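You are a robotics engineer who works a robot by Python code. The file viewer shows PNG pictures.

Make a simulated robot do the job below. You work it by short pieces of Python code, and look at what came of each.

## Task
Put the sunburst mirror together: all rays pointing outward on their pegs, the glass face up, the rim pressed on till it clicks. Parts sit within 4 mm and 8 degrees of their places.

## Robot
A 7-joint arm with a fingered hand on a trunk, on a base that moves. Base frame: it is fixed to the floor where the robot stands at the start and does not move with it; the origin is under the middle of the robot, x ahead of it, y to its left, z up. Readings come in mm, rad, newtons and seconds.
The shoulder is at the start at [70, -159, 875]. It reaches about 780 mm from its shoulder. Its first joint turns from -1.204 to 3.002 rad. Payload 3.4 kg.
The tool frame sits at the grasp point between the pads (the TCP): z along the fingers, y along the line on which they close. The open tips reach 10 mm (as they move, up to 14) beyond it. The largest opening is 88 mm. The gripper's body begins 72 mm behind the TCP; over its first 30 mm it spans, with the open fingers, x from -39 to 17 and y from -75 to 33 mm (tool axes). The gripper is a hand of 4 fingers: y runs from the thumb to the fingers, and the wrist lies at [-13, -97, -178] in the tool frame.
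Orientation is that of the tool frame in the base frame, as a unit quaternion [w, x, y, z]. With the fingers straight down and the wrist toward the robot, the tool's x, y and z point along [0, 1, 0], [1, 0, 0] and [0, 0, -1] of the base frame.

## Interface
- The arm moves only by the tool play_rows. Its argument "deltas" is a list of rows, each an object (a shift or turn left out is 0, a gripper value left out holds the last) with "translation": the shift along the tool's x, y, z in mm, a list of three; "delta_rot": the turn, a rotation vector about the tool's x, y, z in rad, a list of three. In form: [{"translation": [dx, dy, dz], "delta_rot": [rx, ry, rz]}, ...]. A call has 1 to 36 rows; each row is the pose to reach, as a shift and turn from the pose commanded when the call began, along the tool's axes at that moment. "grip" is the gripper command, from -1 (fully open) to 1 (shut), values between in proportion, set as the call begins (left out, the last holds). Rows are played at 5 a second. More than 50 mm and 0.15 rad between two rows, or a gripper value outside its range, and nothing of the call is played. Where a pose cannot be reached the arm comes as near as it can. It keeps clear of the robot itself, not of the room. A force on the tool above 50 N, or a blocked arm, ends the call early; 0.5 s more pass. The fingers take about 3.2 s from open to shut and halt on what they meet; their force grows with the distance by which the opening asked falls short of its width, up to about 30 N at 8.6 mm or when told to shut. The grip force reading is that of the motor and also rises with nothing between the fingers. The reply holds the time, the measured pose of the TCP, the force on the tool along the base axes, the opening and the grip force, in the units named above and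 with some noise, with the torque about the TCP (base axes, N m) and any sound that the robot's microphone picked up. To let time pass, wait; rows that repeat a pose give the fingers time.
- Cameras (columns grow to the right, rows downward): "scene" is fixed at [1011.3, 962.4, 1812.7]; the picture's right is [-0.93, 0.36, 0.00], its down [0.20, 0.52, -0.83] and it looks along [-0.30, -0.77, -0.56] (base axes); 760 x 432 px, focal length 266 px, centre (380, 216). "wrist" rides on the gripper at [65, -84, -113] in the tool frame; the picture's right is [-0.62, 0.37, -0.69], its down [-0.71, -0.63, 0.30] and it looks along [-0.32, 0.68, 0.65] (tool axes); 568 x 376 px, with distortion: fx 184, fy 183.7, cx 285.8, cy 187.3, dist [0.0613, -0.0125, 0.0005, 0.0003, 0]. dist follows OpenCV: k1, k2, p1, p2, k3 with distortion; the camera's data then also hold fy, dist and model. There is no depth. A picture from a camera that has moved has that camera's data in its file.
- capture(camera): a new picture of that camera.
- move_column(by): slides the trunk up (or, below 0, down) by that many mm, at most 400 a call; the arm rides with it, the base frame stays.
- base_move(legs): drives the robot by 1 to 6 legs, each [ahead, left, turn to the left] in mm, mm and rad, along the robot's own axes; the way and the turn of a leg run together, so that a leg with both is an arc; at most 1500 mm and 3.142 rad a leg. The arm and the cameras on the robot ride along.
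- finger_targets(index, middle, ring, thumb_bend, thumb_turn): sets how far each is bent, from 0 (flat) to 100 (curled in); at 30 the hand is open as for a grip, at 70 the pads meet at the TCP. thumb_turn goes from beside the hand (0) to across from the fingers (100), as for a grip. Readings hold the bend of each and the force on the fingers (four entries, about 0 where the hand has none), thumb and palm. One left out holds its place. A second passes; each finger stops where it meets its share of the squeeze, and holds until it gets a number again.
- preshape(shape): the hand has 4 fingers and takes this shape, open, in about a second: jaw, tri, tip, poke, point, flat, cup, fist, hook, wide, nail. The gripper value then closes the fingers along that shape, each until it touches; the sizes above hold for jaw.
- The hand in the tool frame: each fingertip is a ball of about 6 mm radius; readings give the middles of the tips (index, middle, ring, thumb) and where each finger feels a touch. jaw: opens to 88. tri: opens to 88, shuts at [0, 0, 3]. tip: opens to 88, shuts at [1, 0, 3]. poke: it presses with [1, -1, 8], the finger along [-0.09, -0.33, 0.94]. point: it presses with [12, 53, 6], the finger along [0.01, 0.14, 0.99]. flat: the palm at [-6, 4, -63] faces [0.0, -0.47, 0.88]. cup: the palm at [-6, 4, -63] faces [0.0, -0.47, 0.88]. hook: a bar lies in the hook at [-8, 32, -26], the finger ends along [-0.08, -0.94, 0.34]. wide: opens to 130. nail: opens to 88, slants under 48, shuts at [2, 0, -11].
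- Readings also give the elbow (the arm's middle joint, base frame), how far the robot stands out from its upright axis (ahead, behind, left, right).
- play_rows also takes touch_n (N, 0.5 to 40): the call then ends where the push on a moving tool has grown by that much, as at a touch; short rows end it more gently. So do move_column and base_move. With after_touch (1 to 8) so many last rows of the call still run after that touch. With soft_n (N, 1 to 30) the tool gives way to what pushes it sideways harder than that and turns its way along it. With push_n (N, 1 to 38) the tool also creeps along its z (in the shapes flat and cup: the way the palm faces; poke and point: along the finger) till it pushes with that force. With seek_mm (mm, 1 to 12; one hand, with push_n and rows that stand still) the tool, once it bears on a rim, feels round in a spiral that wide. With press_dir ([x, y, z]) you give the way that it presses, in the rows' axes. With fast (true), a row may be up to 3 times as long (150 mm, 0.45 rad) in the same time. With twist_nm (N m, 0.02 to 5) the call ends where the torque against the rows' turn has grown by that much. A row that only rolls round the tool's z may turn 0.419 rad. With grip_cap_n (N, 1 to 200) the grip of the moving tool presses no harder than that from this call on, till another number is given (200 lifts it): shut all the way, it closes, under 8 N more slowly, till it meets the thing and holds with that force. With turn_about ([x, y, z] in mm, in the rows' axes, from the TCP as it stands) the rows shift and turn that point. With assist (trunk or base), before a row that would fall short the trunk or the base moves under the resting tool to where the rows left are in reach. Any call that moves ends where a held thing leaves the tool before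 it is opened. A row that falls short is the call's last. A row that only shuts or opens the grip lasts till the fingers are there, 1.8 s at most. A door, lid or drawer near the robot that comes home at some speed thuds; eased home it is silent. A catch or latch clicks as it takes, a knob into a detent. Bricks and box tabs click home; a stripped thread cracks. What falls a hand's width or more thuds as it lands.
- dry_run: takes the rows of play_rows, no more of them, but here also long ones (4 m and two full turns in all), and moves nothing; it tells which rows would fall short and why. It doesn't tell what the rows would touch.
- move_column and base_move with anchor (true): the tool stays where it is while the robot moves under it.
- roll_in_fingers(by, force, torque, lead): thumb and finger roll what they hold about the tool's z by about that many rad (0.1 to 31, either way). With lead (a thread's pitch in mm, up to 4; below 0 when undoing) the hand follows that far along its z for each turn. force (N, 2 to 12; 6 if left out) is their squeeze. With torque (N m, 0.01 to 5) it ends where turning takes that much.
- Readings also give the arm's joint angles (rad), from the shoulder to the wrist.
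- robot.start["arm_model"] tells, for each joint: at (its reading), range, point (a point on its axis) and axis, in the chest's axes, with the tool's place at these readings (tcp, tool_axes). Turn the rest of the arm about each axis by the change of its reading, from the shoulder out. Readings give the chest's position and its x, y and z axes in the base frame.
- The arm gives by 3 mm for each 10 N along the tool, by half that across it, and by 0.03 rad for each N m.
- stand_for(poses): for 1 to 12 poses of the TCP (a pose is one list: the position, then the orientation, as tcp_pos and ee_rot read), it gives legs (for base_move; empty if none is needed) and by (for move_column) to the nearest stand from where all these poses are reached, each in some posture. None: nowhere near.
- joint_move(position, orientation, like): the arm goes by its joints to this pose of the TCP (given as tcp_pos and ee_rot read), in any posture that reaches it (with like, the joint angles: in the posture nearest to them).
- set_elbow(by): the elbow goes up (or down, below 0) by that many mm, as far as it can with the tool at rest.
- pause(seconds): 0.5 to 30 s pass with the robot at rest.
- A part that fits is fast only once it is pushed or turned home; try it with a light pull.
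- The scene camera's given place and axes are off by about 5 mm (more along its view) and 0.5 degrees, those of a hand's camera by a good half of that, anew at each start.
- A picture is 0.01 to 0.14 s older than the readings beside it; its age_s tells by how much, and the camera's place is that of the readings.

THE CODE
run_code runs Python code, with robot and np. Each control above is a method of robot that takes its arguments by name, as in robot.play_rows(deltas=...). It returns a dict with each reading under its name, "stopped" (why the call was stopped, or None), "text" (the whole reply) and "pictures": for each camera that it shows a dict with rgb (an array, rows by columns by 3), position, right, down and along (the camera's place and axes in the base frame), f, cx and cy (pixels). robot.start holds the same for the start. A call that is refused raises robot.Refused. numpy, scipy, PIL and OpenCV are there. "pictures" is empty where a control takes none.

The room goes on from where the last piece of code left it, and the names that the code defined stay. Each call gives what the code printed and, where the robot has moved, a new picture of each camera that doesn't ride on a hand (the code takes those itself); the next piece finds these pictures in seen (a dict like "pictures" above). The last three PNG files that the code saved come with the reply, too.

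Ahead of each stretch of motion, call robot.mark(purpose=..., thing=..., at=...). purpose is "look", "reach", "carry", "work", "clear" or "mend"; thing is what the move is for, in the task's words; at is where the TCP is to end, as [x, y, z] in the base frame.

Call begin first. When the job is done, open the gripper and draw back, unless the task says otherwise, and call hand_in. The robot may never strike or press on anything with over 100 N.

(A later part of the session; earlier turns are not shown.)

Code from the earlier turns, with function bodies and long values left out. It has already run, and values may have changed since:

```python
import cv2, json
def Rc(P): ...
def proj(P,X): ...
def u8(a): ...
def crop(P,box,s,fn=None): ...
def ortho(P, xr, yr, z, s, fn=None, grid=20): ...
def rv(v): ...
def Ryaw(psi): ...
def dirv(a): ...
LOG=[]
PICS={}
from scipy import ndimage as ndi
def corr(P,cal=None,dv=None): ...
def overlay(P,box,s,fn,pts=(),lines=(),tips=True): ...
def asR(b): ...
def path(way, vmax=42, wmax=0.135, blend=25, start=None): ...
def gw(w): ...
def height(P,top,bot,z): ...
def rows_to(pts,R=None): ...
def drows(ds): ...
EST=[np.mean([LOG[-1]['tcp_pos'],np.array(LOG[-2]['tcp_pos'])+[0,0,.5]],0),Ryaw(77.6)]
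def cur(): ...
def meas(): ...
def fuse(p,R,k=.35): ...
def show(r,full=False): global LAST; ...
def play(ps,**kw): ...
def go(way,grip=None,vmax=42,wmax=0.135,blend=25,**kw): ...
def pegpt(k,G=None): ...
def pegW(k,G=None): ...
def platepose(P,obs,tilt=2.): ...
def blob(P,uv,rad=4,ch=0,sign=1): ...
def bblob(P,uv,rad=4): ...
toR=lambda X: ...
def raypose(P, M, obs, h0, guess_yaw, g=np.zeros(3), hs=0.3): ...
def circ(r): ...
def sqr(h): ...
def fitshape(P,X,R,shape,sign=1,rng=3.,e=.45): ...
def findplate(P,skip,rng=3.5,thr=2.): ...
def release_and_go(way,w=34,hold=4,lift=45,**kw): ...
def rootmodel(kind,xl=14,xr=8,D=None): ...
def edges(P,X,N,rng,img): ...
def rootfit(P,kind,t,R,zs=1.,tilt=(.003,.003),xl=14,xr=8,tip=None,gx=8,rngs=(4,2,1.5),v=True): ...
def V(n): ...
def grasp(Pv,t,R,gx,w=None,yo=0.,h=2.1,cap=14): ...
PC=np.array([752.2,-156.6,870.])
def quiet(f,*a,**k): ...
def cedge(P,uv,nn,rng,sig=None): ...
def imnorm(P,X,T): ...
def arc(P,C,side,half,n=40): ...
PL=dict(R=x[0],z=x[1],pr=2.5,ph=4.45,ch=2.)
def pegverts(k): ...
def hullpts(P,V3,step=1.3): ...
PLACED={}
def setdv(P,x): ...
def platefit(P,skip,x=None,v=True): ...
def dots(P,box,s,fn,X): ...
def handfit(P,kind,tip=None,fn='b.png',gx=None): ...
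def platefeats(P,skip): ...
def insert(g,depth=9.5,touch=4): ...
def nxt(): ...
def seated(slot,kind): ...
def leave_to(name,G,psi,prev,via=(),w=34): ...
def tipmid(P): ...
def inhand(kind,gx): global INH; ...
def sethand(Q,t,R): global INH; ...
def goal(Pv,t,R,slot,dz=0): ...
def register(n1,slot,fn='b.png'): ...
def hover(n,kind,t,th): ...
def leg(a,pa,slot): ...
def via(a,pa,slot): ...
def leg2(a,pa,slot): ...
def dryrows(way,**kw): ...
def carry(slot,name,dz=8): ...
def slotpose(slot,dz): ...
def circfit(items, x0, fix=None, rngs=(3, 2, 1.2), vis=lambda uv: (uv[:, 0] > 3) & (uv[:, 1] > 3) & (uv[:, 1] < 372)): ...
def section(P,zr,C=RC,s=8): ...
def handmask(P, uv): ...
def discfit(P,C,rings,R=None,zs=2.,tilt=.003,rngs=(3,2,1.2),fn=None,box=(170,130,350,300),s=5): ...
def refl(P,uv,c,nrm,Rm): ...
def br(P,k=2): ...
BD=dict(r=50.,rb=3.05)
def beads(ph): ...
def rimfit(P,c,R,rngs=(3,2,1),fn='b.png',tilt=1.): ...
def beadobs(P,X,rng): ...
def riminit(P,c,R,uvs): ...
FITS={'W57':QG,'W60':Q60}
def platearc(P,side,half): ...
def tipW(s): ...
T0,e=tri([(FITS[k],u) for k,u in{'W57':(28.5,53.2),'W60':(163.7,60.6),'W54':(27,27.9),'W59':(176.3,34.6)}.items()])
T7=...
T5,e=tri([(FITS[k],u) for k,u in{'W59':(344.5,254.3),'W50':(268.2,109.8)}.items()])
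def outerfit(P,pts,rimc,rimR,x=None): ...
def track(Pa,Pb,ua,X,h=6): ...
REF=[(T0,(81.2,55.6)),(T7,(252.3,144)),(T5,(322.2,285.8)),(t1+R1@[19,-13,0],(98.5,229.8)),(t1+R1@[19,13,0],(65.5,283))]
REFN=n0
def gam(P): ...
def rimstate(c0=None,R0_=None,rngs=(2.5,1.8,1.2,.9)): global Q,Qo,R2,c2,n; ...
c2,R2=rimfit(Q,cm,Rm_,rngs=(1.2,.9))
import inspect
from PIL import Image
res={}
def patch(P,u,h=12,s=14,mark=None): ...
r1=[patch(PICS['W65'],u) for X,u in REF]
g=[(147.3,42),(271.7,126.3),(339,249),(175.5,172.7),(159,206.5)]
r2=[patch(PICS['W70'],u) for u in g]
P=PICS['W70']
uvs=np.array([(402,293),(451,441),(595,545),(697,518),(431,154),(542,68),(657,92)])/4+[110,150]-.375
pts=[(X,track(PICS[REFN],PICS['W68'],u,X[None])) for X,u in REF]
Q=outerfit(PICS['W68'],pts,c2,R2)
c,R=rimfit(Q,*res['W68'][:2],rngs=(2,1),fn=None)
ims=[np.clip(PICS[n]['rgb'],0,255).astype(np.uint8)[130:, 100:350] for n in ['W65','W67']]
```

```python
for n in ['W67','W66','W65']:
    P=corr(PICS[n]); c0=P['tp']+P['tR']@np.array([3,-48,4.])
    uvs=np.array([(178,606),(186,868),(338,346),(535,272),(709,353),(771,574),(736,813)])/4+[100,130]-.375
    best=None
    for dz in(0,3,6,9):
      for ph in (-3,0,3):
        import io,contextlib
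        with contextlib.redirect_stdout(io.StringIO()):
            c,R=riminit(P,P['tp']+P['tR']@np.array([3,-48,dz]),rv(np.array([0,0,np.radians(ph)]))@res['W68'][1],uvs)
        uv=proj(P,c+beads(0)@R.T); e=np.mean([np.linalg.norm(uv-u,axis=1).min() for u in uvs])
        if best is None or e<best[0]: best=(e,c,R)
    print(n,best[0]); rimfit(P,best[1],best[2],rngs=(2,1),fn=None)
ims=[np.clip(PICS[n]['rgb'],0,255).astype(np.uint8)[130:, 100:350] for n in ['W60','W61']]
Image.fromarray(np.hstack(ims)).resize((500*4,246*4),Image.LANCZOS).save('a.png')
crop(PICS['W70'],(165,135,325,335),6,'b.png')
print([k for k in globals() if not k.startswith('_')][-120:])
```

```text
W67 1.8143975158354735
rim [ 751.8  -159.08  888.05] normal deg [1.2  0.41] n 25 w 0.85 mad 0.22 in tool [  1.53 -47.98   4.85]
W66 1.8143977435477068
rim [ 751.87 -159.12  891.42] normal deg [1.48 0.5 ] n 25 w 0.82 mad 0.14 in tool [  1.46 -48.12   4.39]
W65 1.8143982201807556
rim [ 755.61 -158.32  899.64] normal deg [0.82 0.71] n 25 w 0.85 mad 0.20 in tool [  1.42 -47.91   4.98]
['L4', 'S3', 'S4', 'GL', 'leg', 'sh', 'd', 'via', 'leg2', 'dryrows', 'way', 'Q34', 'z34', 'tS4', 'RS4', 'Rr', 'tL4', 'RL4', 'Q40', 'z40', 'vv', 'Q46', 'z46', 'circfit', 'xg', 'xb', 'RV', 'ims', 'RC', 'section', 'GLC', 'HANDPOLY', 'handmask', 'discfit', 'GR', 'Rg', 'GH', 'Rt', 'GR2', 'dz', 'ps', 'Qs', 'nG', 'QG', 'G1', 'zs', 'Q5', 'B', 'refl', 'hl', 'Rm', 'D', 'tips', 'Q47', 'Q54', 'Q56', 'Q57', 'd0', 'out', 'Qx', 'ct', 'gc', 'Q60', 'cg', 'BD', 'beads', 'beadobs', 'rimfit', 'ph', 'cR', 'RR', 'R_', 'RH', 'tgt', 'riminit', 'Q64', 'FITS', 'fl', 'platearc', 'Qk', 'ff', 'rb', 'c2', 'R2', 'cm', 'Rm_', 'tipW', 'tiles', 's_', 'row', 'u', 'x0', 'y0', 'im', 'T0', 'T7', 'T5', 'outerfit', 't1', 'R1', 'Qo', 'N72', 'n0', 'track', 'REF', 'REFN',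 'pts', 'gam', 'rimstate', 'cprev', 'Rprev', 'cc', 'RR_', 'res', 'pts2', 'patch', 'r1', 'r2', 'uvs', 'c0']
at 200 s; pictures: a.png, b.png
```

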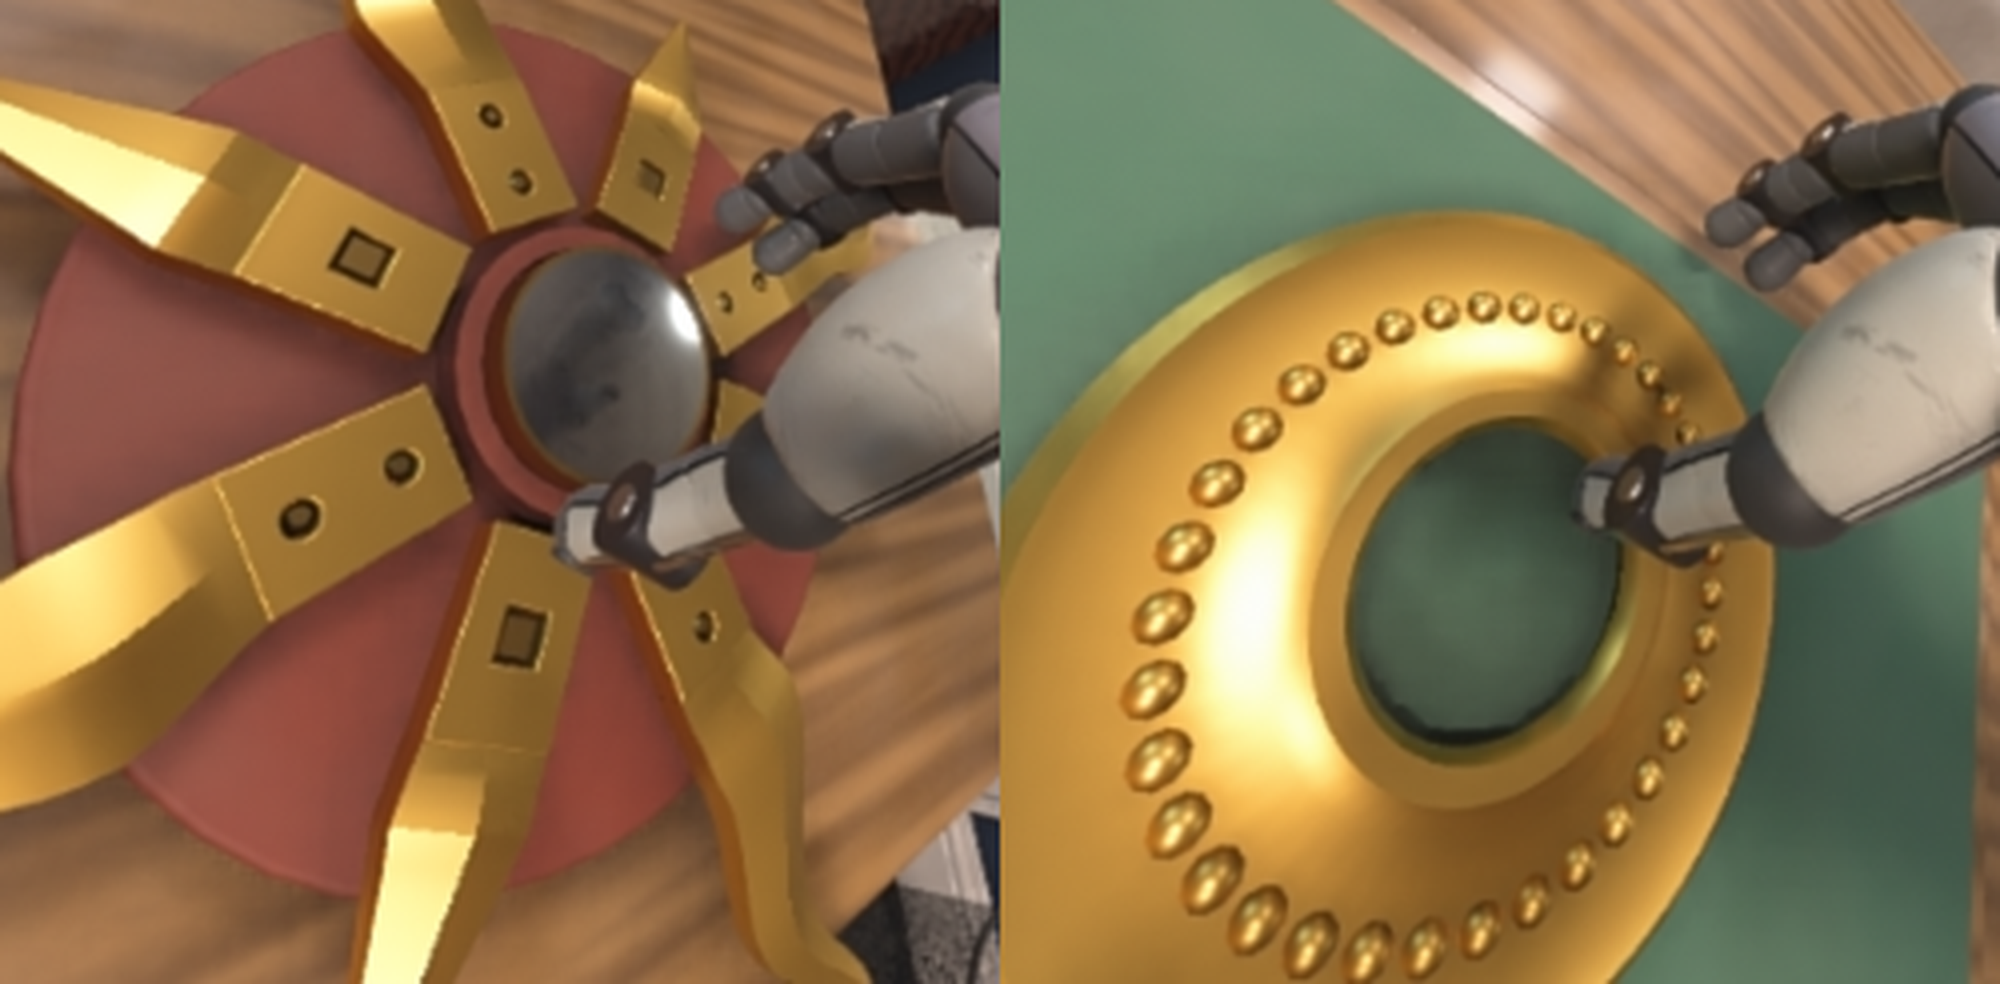

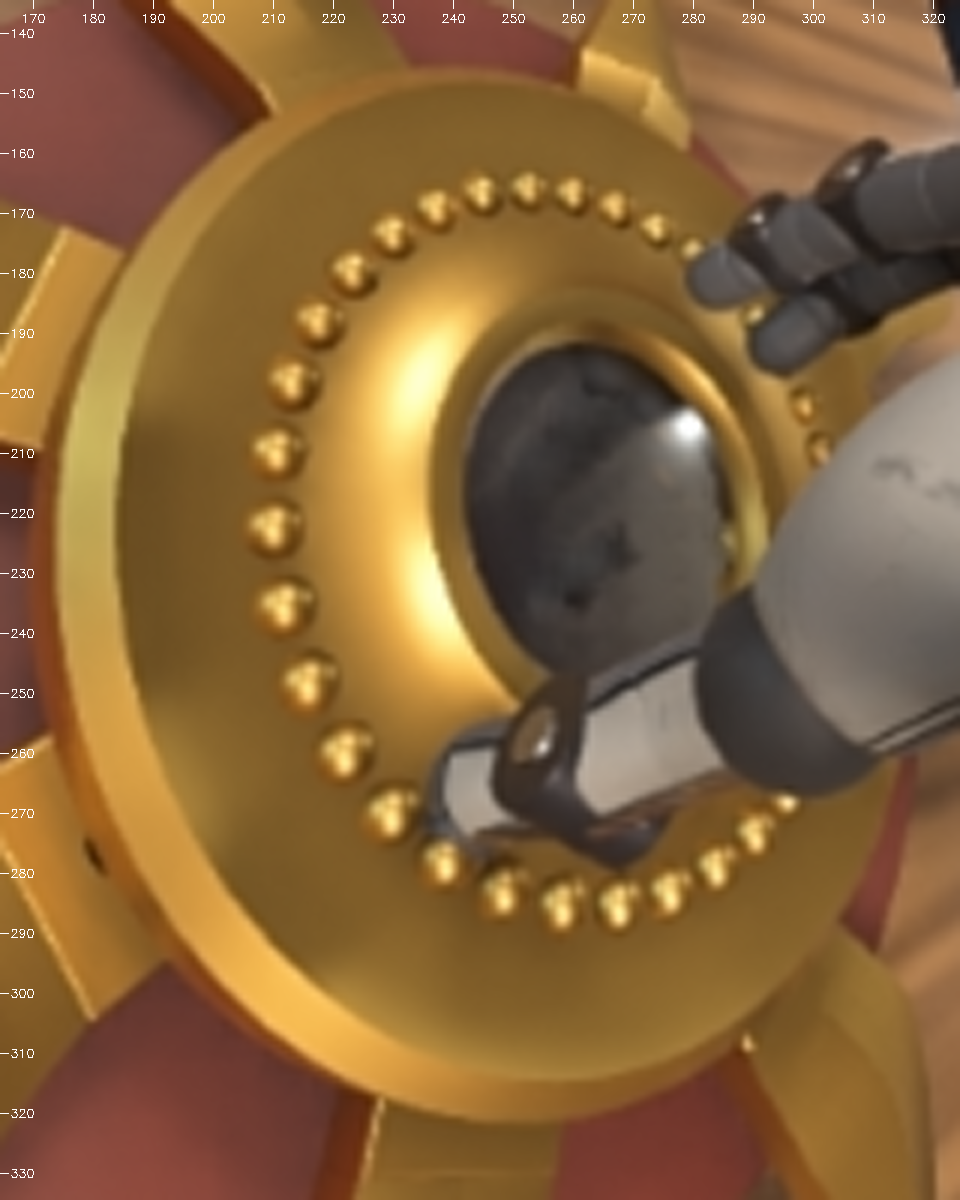

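```python
for k in ['cR','RH','cm','tS4','tL4','z34','z40','z46','GLC','GR','GH','gc','cg','gam','tgt']:
    print(k,globals()[k])
print(PLACED)
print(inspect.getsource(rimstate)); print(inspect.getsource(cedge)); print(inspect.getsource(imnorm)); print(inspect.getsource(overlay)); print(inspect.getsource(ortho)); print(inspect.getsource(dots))
print({k:(v[0] if isinstance(v,tuple) else v) for k,v in FITS.items()} if isinstance(FITS,dict) else FITS)
```

```text
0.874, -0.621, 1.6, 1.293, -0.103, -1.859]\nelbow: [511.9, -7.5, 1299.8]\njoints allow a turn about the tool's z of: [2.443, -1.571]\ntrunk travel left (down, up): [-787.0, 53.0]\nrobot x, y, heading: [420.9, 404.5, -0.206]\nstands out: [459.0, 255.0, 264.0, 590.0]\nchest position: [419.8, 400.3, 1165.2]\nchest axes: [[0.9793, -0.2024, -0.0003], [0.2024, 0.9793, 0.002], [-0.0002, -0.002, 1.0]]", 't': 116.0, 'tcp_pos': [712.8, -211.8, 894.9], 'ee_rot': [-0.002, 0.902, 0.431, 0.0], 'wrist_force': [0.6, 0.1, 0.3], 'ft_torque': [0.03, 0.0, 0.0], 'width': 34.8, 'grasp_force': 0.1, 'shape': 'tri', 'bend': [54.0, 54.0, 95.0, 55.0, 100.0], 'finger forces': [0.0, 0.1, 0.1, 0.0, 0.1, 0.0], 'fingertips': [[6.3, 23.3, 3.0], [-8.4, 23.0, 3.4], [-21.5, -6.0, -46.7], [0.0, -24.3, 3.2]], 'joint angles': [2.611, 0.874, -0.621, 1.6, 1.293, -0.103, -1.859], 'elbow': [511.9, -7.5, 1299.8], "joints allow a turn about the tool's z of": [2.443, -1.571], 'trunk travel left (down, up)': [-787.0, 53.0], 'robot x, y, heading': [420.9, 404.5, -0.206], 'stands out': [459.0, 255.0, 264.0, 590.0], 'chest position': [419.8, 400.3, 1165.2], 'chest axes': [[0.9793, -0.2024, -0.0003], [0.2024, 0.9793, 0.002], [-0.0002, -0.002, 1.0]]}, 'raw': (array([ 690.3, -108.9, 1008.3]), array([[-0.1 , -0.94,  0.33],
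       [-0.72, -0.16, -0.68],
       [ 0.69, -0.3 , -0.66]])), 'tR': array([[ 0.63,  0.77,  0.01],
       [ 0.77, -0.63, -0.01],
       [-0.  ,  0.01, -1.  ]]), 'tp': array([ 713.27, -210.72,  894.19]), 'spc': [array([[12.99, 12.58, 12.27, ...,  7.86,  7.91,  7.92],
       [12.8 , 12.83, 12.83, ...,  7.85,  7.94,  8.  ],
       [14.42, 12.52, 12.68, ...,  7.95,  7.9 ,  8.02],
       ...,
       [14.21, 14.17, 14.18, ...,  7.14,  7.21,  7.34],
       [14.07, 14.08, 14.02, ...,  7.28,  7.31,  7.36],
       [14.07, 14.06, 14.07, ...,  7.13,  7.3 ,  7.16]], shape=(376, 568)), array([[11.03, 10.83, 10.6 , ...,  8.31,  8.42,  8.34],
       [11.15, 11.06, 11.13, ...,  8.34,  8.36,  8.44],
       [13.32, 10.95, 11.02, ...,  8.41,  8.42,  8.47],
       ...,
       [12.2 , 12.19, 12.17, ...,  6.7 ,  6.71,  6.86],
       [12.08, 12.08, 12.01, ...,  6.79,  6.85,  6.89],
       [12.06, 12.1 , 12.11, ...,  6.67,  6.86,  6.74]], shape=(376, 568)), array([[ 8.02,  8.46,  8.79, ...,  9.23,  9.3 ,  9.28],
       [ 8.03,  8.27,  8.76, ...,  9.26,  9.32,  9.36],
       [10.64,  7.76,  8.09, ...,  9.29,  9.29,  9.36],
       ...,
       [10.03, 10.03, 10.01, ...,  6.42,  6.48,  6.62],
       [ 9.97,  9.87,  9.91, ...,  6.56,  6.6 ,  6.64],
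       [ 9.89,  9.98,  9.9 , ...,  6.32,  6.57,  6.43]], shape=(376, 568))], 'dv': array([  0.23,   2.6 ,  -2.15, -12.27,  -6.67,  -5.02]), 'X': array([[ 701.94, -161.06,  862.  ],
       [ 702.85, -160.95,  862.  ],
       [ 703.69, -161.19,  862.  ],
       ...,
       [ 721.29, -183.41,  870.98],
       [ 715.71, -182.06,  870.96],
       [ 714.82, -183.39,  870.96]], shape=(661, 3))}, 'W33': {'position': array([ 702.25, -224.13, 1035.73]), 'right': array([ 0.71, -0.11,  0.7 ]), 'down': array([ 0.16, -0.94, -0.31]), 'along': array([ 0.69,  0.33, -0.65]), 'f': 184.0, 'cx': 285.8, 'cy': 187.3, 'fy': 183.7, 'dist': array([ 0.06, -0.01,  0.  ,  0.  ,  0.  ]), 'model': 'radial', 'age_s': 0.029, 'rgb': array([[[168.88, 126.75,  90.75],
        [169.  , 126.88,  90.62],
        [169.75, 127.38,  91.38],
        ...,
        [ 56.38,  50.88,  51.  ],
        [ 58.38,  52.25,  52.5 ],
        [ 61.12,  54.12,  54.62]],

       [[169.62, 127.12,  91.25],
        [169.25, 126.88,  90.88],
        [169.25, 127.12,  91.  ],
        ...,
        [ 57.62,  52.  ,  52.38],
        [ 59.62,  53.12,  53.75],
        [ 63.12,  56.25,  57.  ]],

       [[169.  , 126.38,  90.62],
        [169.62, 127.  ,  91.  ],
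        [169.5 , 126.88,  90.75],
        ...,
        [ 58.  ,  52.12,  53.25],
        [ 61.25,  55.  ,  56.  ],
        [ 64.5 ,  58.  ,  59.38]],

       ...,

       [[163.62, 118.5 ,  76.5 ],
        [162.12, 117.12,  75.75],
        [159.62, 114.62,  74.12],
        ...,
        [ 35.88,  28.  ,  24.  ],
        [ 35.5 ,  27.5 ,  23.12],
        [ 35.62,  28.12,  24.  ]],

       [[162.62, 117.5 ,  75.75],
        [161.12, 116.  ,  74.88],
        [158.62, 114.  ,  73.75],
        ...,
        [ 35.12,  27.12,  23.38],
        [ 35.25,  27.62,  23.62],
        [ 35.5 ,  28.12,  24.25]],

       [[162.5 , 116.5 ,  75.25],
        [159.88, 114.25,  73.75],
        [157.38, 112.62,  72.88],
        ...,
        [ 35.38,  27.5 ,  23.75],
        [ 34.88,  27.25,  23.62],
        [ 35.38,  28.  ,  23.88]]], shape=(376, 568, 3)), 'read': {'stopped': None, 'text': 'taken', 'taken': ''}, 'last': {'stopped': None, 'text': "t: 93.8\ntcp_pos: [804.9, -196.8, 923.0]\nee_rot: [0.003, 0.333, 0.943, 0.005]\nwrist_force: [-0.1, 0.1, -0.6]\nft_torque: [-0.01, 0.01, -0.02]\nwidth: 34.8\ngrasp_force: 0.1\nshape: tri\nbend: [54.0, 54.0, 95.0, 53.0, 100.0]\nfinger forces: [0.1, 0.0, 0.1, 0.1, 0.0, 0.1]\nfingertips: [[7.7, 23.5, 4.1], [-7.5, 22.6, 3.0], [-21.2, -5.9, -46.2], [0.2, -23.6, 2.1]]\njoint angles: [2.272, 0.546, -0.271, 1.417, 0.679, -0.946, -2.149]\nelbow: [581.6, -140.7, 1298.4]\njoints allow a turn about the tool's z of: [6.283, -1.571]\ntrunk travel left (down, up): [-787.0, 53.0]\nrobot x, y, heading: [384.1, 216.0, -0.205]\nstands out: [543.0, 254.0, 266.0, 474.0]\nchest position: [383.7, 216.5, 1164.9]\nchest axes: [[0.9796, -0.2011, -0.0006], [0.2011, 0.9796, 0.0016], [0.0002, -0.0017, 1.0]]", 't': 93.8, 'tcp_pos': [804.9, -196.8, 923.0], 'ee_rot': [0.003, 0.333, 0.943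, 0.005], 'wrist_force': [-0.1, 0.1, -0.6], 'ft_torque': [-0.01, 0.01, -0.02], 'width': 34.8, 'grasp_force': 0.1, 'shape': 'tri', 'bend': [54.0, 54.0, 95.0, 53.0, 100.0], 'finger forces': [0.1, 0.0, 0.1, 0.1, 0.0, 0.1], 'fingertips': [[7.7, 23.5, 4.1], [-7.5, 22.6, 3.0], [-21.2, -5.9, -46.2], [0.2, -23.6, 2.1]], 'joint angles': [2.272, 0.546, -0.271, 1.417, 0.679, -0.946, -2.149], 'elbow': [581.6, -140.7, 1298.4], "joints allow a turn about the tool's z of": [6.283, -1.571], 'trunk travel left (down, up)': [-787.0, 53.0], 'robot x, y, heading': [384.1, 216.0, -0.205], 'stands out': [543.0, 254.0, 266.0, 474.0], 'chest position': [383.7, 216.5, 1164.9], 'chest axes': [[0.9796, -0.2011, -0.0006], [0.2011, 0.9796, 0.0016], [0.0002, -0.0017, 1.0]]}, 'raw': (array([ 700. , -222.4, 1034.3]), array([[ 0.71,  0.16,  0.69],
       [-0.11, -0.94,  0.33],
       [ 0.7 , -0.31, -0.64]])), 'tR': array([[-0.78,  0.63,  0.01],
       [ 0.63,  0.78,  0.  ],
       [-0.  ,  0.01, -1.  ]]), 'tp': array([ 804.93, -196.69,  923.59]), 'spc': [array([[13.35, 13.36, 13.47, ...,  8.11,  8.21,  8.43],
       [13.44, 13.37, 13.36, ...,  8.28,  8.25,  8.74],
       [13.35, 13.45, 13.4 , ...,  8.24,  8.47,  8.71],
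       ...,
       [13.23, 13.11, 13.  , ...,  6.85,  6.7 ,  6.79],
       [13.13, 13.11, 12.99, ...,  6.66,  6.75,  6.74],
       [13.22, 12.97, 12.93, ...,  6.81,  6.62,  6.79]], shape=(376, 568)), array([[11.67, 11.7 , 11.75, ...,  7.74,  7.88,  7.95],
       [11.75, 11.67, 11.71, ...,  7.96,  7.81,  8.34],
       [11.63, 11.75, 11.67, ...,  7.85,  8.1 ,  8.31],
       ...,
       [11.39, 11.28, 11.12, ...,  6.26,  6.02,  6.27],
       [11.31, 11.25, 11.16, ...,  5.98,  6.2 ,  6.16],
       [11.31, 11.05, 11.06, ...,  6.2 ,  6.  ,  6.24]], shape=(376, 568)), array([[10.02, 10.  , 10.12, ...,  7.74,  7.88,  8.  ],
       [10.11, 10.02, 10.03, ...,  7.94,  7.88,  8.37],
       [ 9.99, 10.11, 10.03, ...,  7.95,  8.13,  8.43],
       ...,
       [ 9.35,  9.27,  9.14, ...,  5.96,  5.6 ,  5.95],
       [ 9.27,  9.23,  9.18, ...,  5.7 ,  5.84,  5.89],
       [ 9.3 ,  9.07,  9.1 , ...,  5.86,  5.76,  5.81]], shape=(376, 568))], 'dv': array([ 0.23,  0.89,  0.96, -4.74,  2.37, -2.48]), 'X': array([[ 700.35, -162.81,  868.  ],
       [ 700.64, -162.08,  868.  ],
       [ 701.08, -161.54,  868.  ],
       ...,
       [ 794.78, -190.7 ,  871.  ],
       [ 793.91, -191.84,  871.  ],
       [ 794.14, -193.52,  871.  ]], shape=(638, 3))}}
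at 200 s; pictures: none, as the robot has not moved
```

```python
def prof(Q,c,R,az,rr=np.arange(60,76,.1),zz=np.arange(4,-16,-.1)):
    cedge(Q,np.array([[9.,9]]),np.array([[1.,0]]),1)
    cam=R.T@(Q['position']-c); a0=np.degrees(np.arctan2(cam[1],cam[0])); print('cam r,z',np.hypot(*cam[:2]),cam[2])
    G=np.sqrt(sum(ndi.gaussian_gradient_magnitude(cv2.resize(np.sqrt(Q['rgb'][...,k]+10),None,fx=4,fy=4,interpolation=cv2.INTER_CUBIC),1.2)**2 for k in range(3)))
    Rr_,Z=np.meshgrid(rr,zz); acc=0
    for a in az:
        d=dirv(a0+a); X=c+(Rr_.ravel()[:,None]*d+Z.ravel()[:,None]*np.array([0,0,1.]))@R.T; uv=proj(Q,X)
        acc=acc+np.sqrt(ndi.map_coordinates(G,[uv[:,1]*4+1.5,uv[:,0]*4+1.5],order=1)).reshape(Z.shape)
    acc/=len(az); im=cv2.applyColorMap(np.uint8(255*(acc-acc.min())/(acc.max()-acc.min())),cv2.COLORMAP_TURBO)[...,::-1]
    im=cv2.resize(im,None,fx=4,fy=4)
    for r in range(60,76,2): cv2.putText(im,str(r),(int((r-60)*40)-8,14),0,.45,(255,255,255),1)
    for z in range(2,-16,-2):
        cv2.putText(im,str(z),(2,int((4-z)*40)+4),0,.45,(255,255,255),1)
        for r in range(60,76,2): cv2.circle(im,(int((r-60)*40),int((4-z)*40)),2,(255,255,255),-1)
    return im
c,R,Q=res['W70']
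A=prof(Q,c,R,np.arange(-48,49,2)); Bm=prof(Q,c,R,np.r_[np.arange(-110,111,2)])
Image.fromarray(np.hstack([A,Bm])).save('a.png')
crop(br(Q,1.3),(155,150,235,325),7,'b.png')
```

```text
cam r,z 106.85568558886973 125.48377611678681
cam r,z 106.85568558886973 125.48377611678681
at 200 s; pictures: a.png, b.png
```

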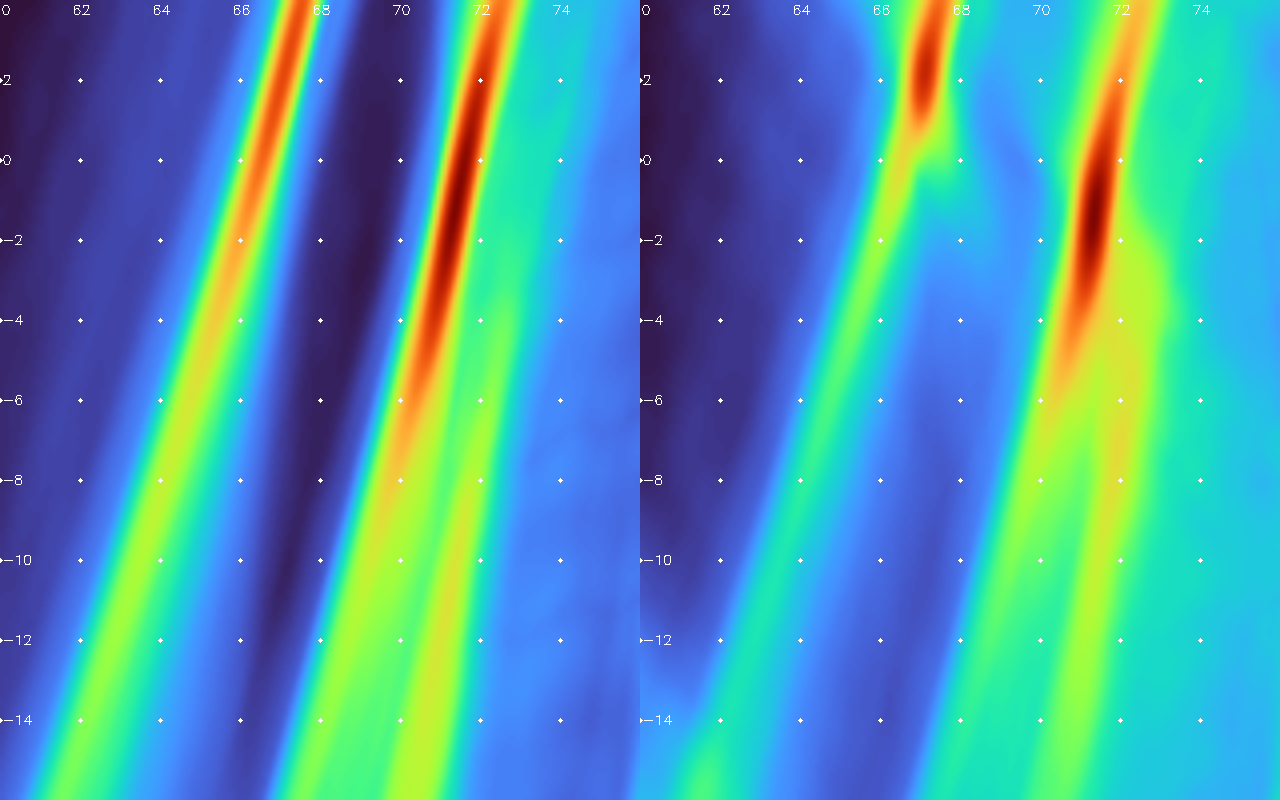

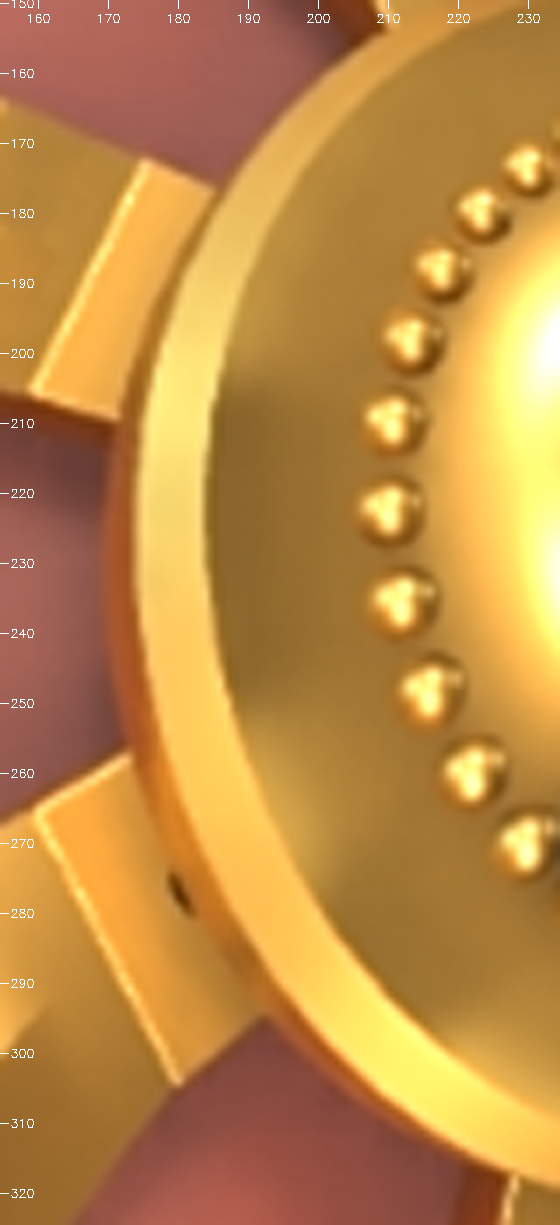

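```python
p,R=cur()
PULL=p+R@np.array([-2.3,49.2,0]); PULL[2]=889.3
EST[0][2]=894.4-6.5     # the commanded height lies under the measured one while pressing
robot.mark(purpose='reach',thing='the rim',at=PULL.round(1).tolist())
r=go([([p[0],p[1],905],-60),([PULL[0],PULL[1],905],-60),([PULL[0],PULL[1],899.5],-60)],grip=gw(54),vmax=16,blend=6)
n=nxt(); P=corr(PICS[n])
c70,R70,_=res['W70']
best=None
for dx in(-2,0,2):
  for dy in(-4,-2,0):
    with contextlib.redirect_stdout(io.StringIO()) as so:
        c,Rr=rimfit(P,c70+[dx,dy,0],R70,rngs=(3,2,1),fn=None)
    w=float(so.getvalue().split(' w ')[1].split()[0])
    if best is None or w>best[0]: best=(w,c,Rr)
c71,R71=rimfit(P,best[1],best[2],rngs=(1,),fn='b.png')
```

```text
{'t': 201.7, 'tcp_pos': [774.6, -200.0, 895.3], 'wrist_force': [-0.3, -0.5, 0.3], 'ft_torque': [0.01, -0.03, -0.02], 'width': 55.2, 'grasp_force': 0.0, 'finger forces': [0.0, 0.1, 0.0, 0.0, 0.0, 0.0], 'joint angles': [2.454, 0.857, -0.284, 1.552, 1.318, 0.333, -1.532]}
est [ 774.83 -200.65  895.3 ] yaw -60.0 innov [-0.36  0.99 -4.2 ] [3.86 1.04 0.31]
W71
rim [ 752.61 -157.98  881.44] normal deg [0.65 0.39] n 28 w 0.89 mad 0.18 in tool [  1.94 -47.33  14.07]
at 202 s; pictures: scene, b.png
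```

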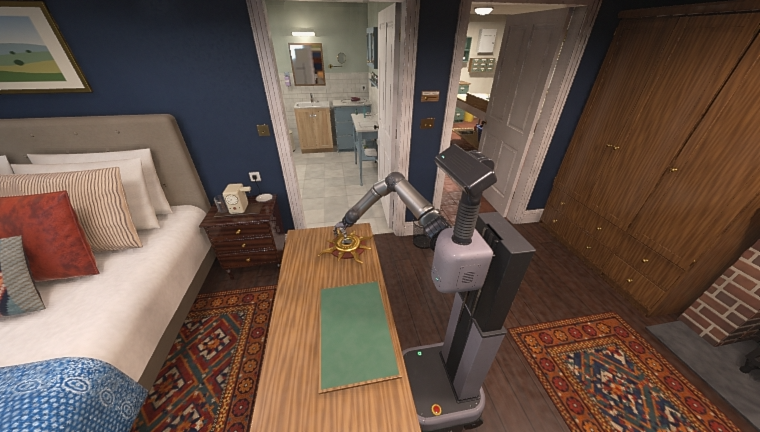

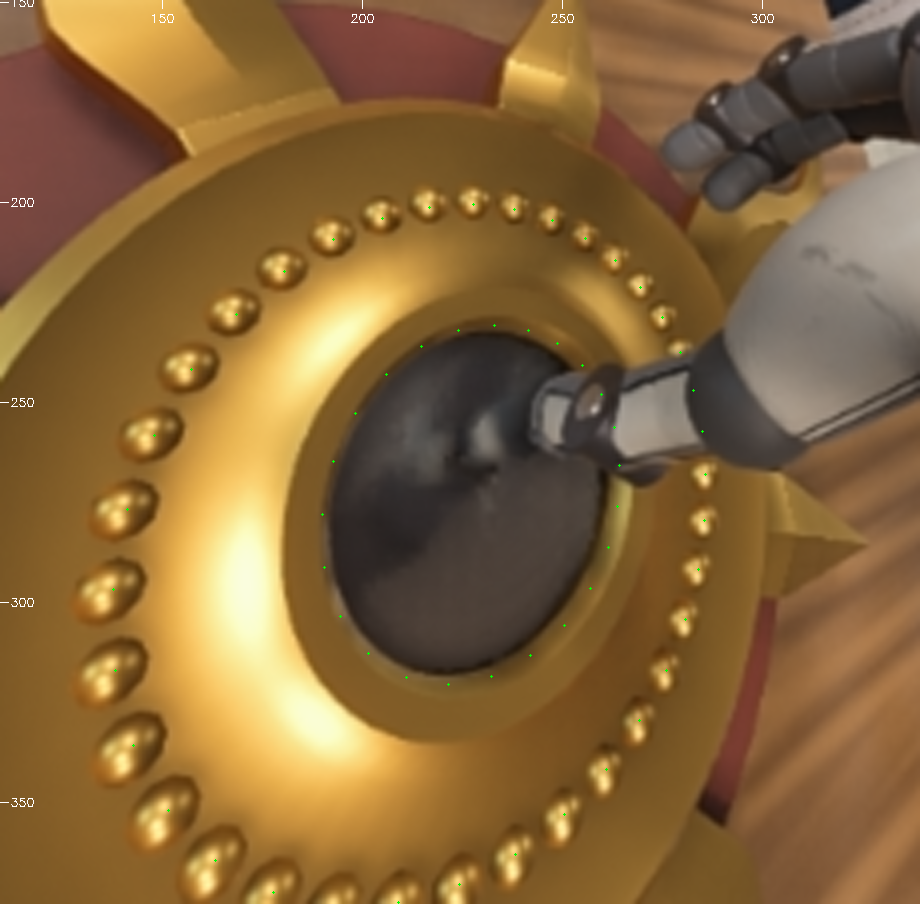

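```python
def relrim(n,c,R,fn=None):
    pts=[(X,track(PICS[REFN],PICS[n],u,X[None])) for X,u in REF]; print()
    Q=outerfit(PICS[n],pts,c2,R2); C=corr(PICS[n]); Rd=Rc(Q)@Rc(C).T
    cc,RR_=rimfit(Q,Q['position']+Rd@(c-C['position']),Rd@R,rngs=(2,1),fn=fn); print(n,'rel',cc-PC); return cc,RR_,Q
res['W71']=relrim('W71',c71,R71)
p,R=cur(); R=Ryaw(-60)
r=play([(np.array([p[0],p[1],z]),R) for z in(893,891,889.8,889.0)],touch_n=2.5)
print(r.get('touch'),r['fingertips'])
```

```text
[75.92 44.18] 0.927; [252.48 141.08] 0.973; [325.85 285.86] 0.974; [ 92.63 223.88] 0.996; [ 55.64 280.81] 0.992; 
dv [ 0.36  1.86 -0.31 -2.97  2.82 -4.6 ] pts [-0.    0.08  1.11 -0.93  0.27 -0.76 -0.17 -0.73 -1.68  0.29] edges [(16, 0.2), (7, -0.09), (8, -0.14)]
rim [ 752.33 -156.33  881.43] normal deg [0.84 0.53] n 28 w 0.89 mad 0.19 in tool [  1.95 -47.33  14.04]
W71 rel [ 0.13  0.27 11.43]
{'stopped': "stopped in row 4: the force on the tool changed by as much as was asked; the commanded pose now lies on the row's line, as far along as the tool got", 't': 202.9, 'tcp_pos': [774.6, -202.1, 892.8], 'wrist_force': [-0.5, -0.4, 0.5], 'ft_torque': [0.03, 0.01, -0.05], 'width': 55.2, 'grasp_force': 0.0, 'finger forces': [0.0, 0.0, 0.0, 0.0, 0.6, 0.0], 'touch': [None, None, None, [2.7, -37.6, 10.0]], 'joint angles': [2.438, 0.86, -0.278, 1.546, 1.307, 0.332, -1.52]}
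est [ 774.75 -201.16  892.8 ] yaw -60.0 innov [-0.23 -1.45  0.  ] [5.28 3.48 0.31]
[None, None, None, [2.7, -37.6, 10.0]] [[8.0, 32.8, 4.4], [-6.3, 32.4, 2.9], [-20.8, -5.7, -47.1], [-0.3, -33.7, 2.6]]
at 203 s; pictures: scene
```

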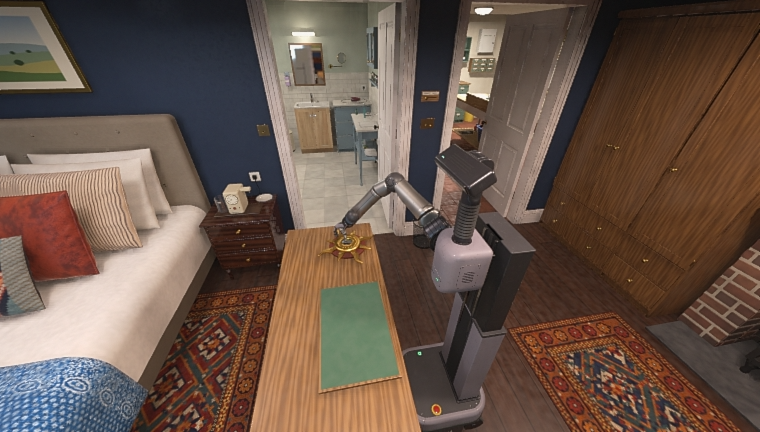

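```python
p,R=cur()
robot.mark(purpose='work',thing='the rim',at=[round(p[0],1),round(p[1],1),894.0])
r=play([(np.array([p[0],p[1],z]),R) for z in(892.5,892,891.4,891.0,891.0)],grip=1,grip_cap_n=10)
print(r.get('touch'),r['fingertips'],r.get('heard'))
n=nxt(); P=corr(PICS[n]); c72,R72=rimfit(P,c71,R71,rngs=(3,2,1),fn='b.png')
```

```text
{'t': 205.3, 'tcp_pos': [774.5, -202.3, 894.0], 'wrist_force': [0.0, -4.0, 9.1], 'ft_torque': [-0.08, -0.05, -0.06], 'width': 28.5, 'grasp_force': 10.2, 'finger forces': [8.1, 5.5, 0.1, 0.1, 7.8, 0.0], 'touch': [[7.6, 17.7, 9.3], [-6.5, 19.2, 8.5], None, [-3.2, -23.2, 9.2]], 'joint angles': [2.443, 0.862, -0.274, 1.548, 1.283, 0.337, -1.497]}
est [ 774.66 -201.56  892.05] yaw -60.0 innov [-0.25 -1.14  3.  ] [-4.94 -6.29 -1.75]
[[7.6, 17.7, 9.3], [-6.5, 19.2, 8.5], None, [-3.2, -23.2, 9.2]] [[6.9, 17.7, 2.3], [-6.2, 20.4, 2.7], [-21.2, -3.5, -54.0], [0.4, -22.2, 1.6]] None
W72
rim [ 751.69 -160.11  881.85] normal deg [0.25 0.47] n 26 w 0.88 mad 0.32 in tool [  1.23 -47.98  11.99]
at 205 s; pictures: scene, b.png
```

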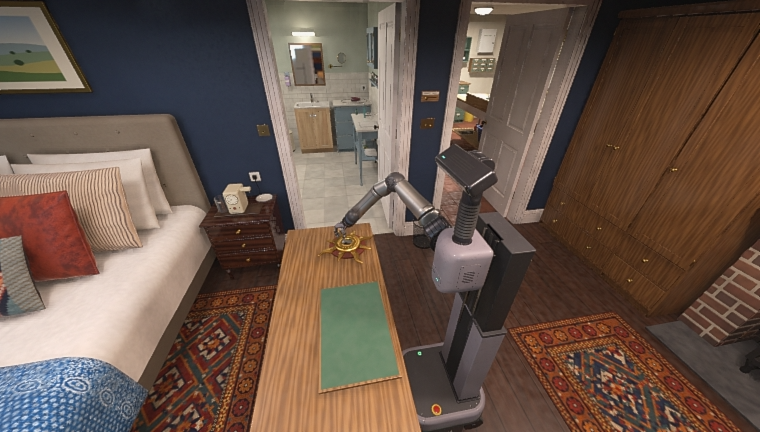

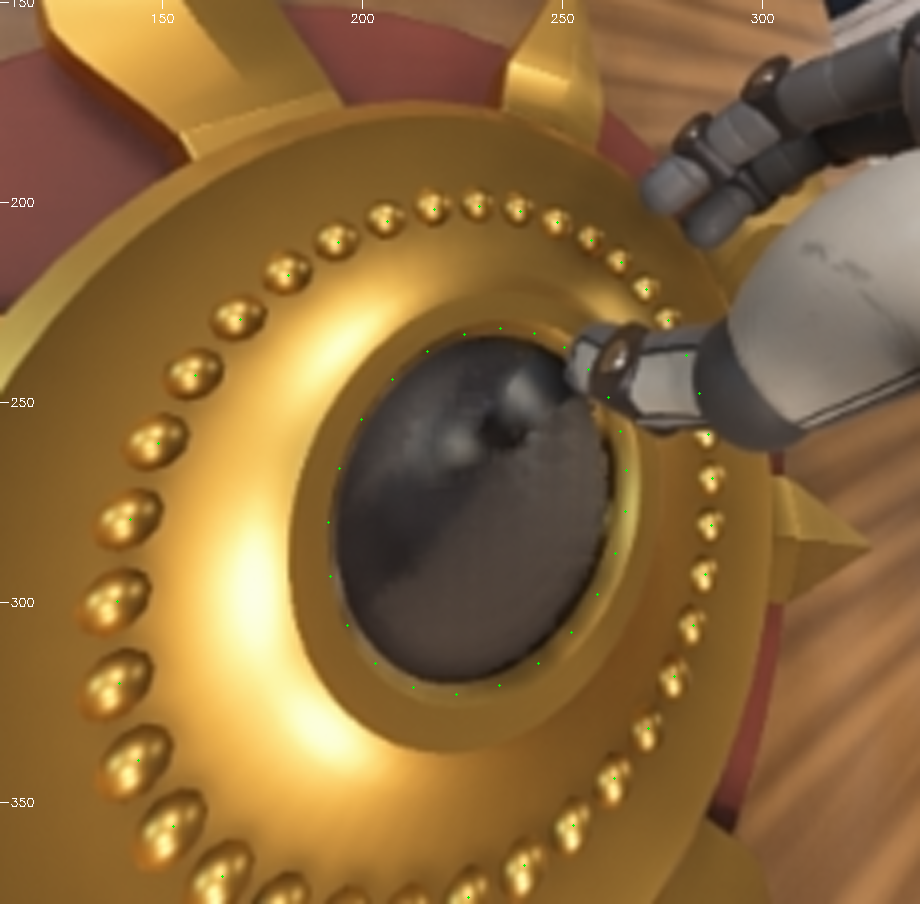

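```python
p,R=cur(); EST[0][2]=891.0
robot.mark(purpose='clear',thing='the rim',at=[round(p[0],1),round(p[1],1),912.0])
r=play([(np.array([p[0],p[1],z]),Ryaw(-60)) for z in(897,903,908,911,912)],grip=-1)
n=nxt(); P=corr(PICS[n])
best=None
for dx in(-2,0,2):
  for dy in(-2,0,2):
    with contextlib.redirect_stdout(io.StringIO()) as so:
        c,Rr=rimfit(P,c71+[dx,dy,0],R71,rngs=(3,2,1),fn=None)
    w=float(so.getvalue().split(' w ')[1].split()[0])
    if best is None or w>best[0]: best=(w,c,Rr)
res['W72']=relrim('W72',c72,R72)
res[n]=relrim(n,best[1],best[2],fn='b.png')
for k in res: print(k,res[k][0]-PC,'turn %.2f'%(np.degrees(np.arctan2(res[k][1][1,0],res[k][1][0,0]))%10),'dv',res[k][2]['dv'])
Image.fromarray(u8(PICS[n]['rgb'])).resize((1420,940),Image.LANCZOS).save('a.png')
```

```text
{'t': 206.8, 'tcp_pos': [773.8, -200.3, 911.1], 'wrist_force': [0.7, 0.0, 1.2], 'ft_torque': [0.01, -0.02, 0.0], 'width': 87.0, 'grasp_force': 0.0, 'finger forces': [0.1, 0.0, 0.0, 0.0, 0.1, 0.0], 'joint angles': [2.505, 0.829, -0.319, 1.571, 1.4, 0.333, -1.6]}
est [ 774.36 -201.12  911.69] yaw -60.0 innov [-0.86  1.26 -0.9 ] [3.86 1.04 0.31]
W73
[75.68 44.67] 0.864; [252.82 141.71] 0.960; [327.41 286.65] 0.972; [ 92.93 225.55] 0.996; [ 55.35 283.84] 0.992; 
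dv [ 1.24  4.05 -0.22 -1.8   1.69 -4.81] pts [-0.02  0.04  1.23 -0.98  0.2  -0.65 -0.06 -0.67 -1.39  0.18] edges [(16, 0.26), (4, -0.16), (4, -0.28)]
rim [ 752.39 -156.29  881.57] normal deg [0.62 0.49] n 26 w 0.88 mad 0.22 in tool [  1.13 -47.86  12.22]
W72 rel [ 0.19  0.31 11.57]
[78.47 62.88] 0.990; [245.61 146.95] 0.993; [315.83 284.93] 0.972; [ 93.69 228.88] 0.996; [ 61.55 279.77] 0.987; 
dv [ 1.51  2.92 -0.57 -3.19  2.18 -5.46] pts [ 0.03  0.44  0.92 -0.35  0.11 -0.53 -0.25 -0.74 -2.22  0.55] edges [(19, 0.1), (5, -0.09), (6, -0.19)]
rim [ 752.14 -156.37  881.32] normal deg [0.47 0.81] n 32 w 0.90 mad 0.21 in tool [  1.17 -46.89  29.68]
W73 rel [-0.06  0.23 11.32]
W68 [ 0.15 -0.7  12.35] turn 3.19 dv [-0.53  1.63  0.85 -0.94  0.91 -1.4 ]
W70 [ 0.03  0.21 11.66] turn 2.78 dv [ 0.69  2.1  -0.64 -2.36 -0.96 -7.63]
W71 [ 0.13  0.27 11.43] turn 3.04 dv [ 0.36  1.86 -0.31 -2.97  2.82 -4.6 ]
W72 [ 0.19  0.31 11.57] turn 3.06 dv [ 1.24  4.05 -0.22 -1.8   1.69 -4.81]
W73 [-0.06  0.23 11.32] turn 2.99 dv [ 1.51  2.92 -0.57 -3.19  2.18 -5.46]
at 207 s; pictures: scene, b.png, a.png
```

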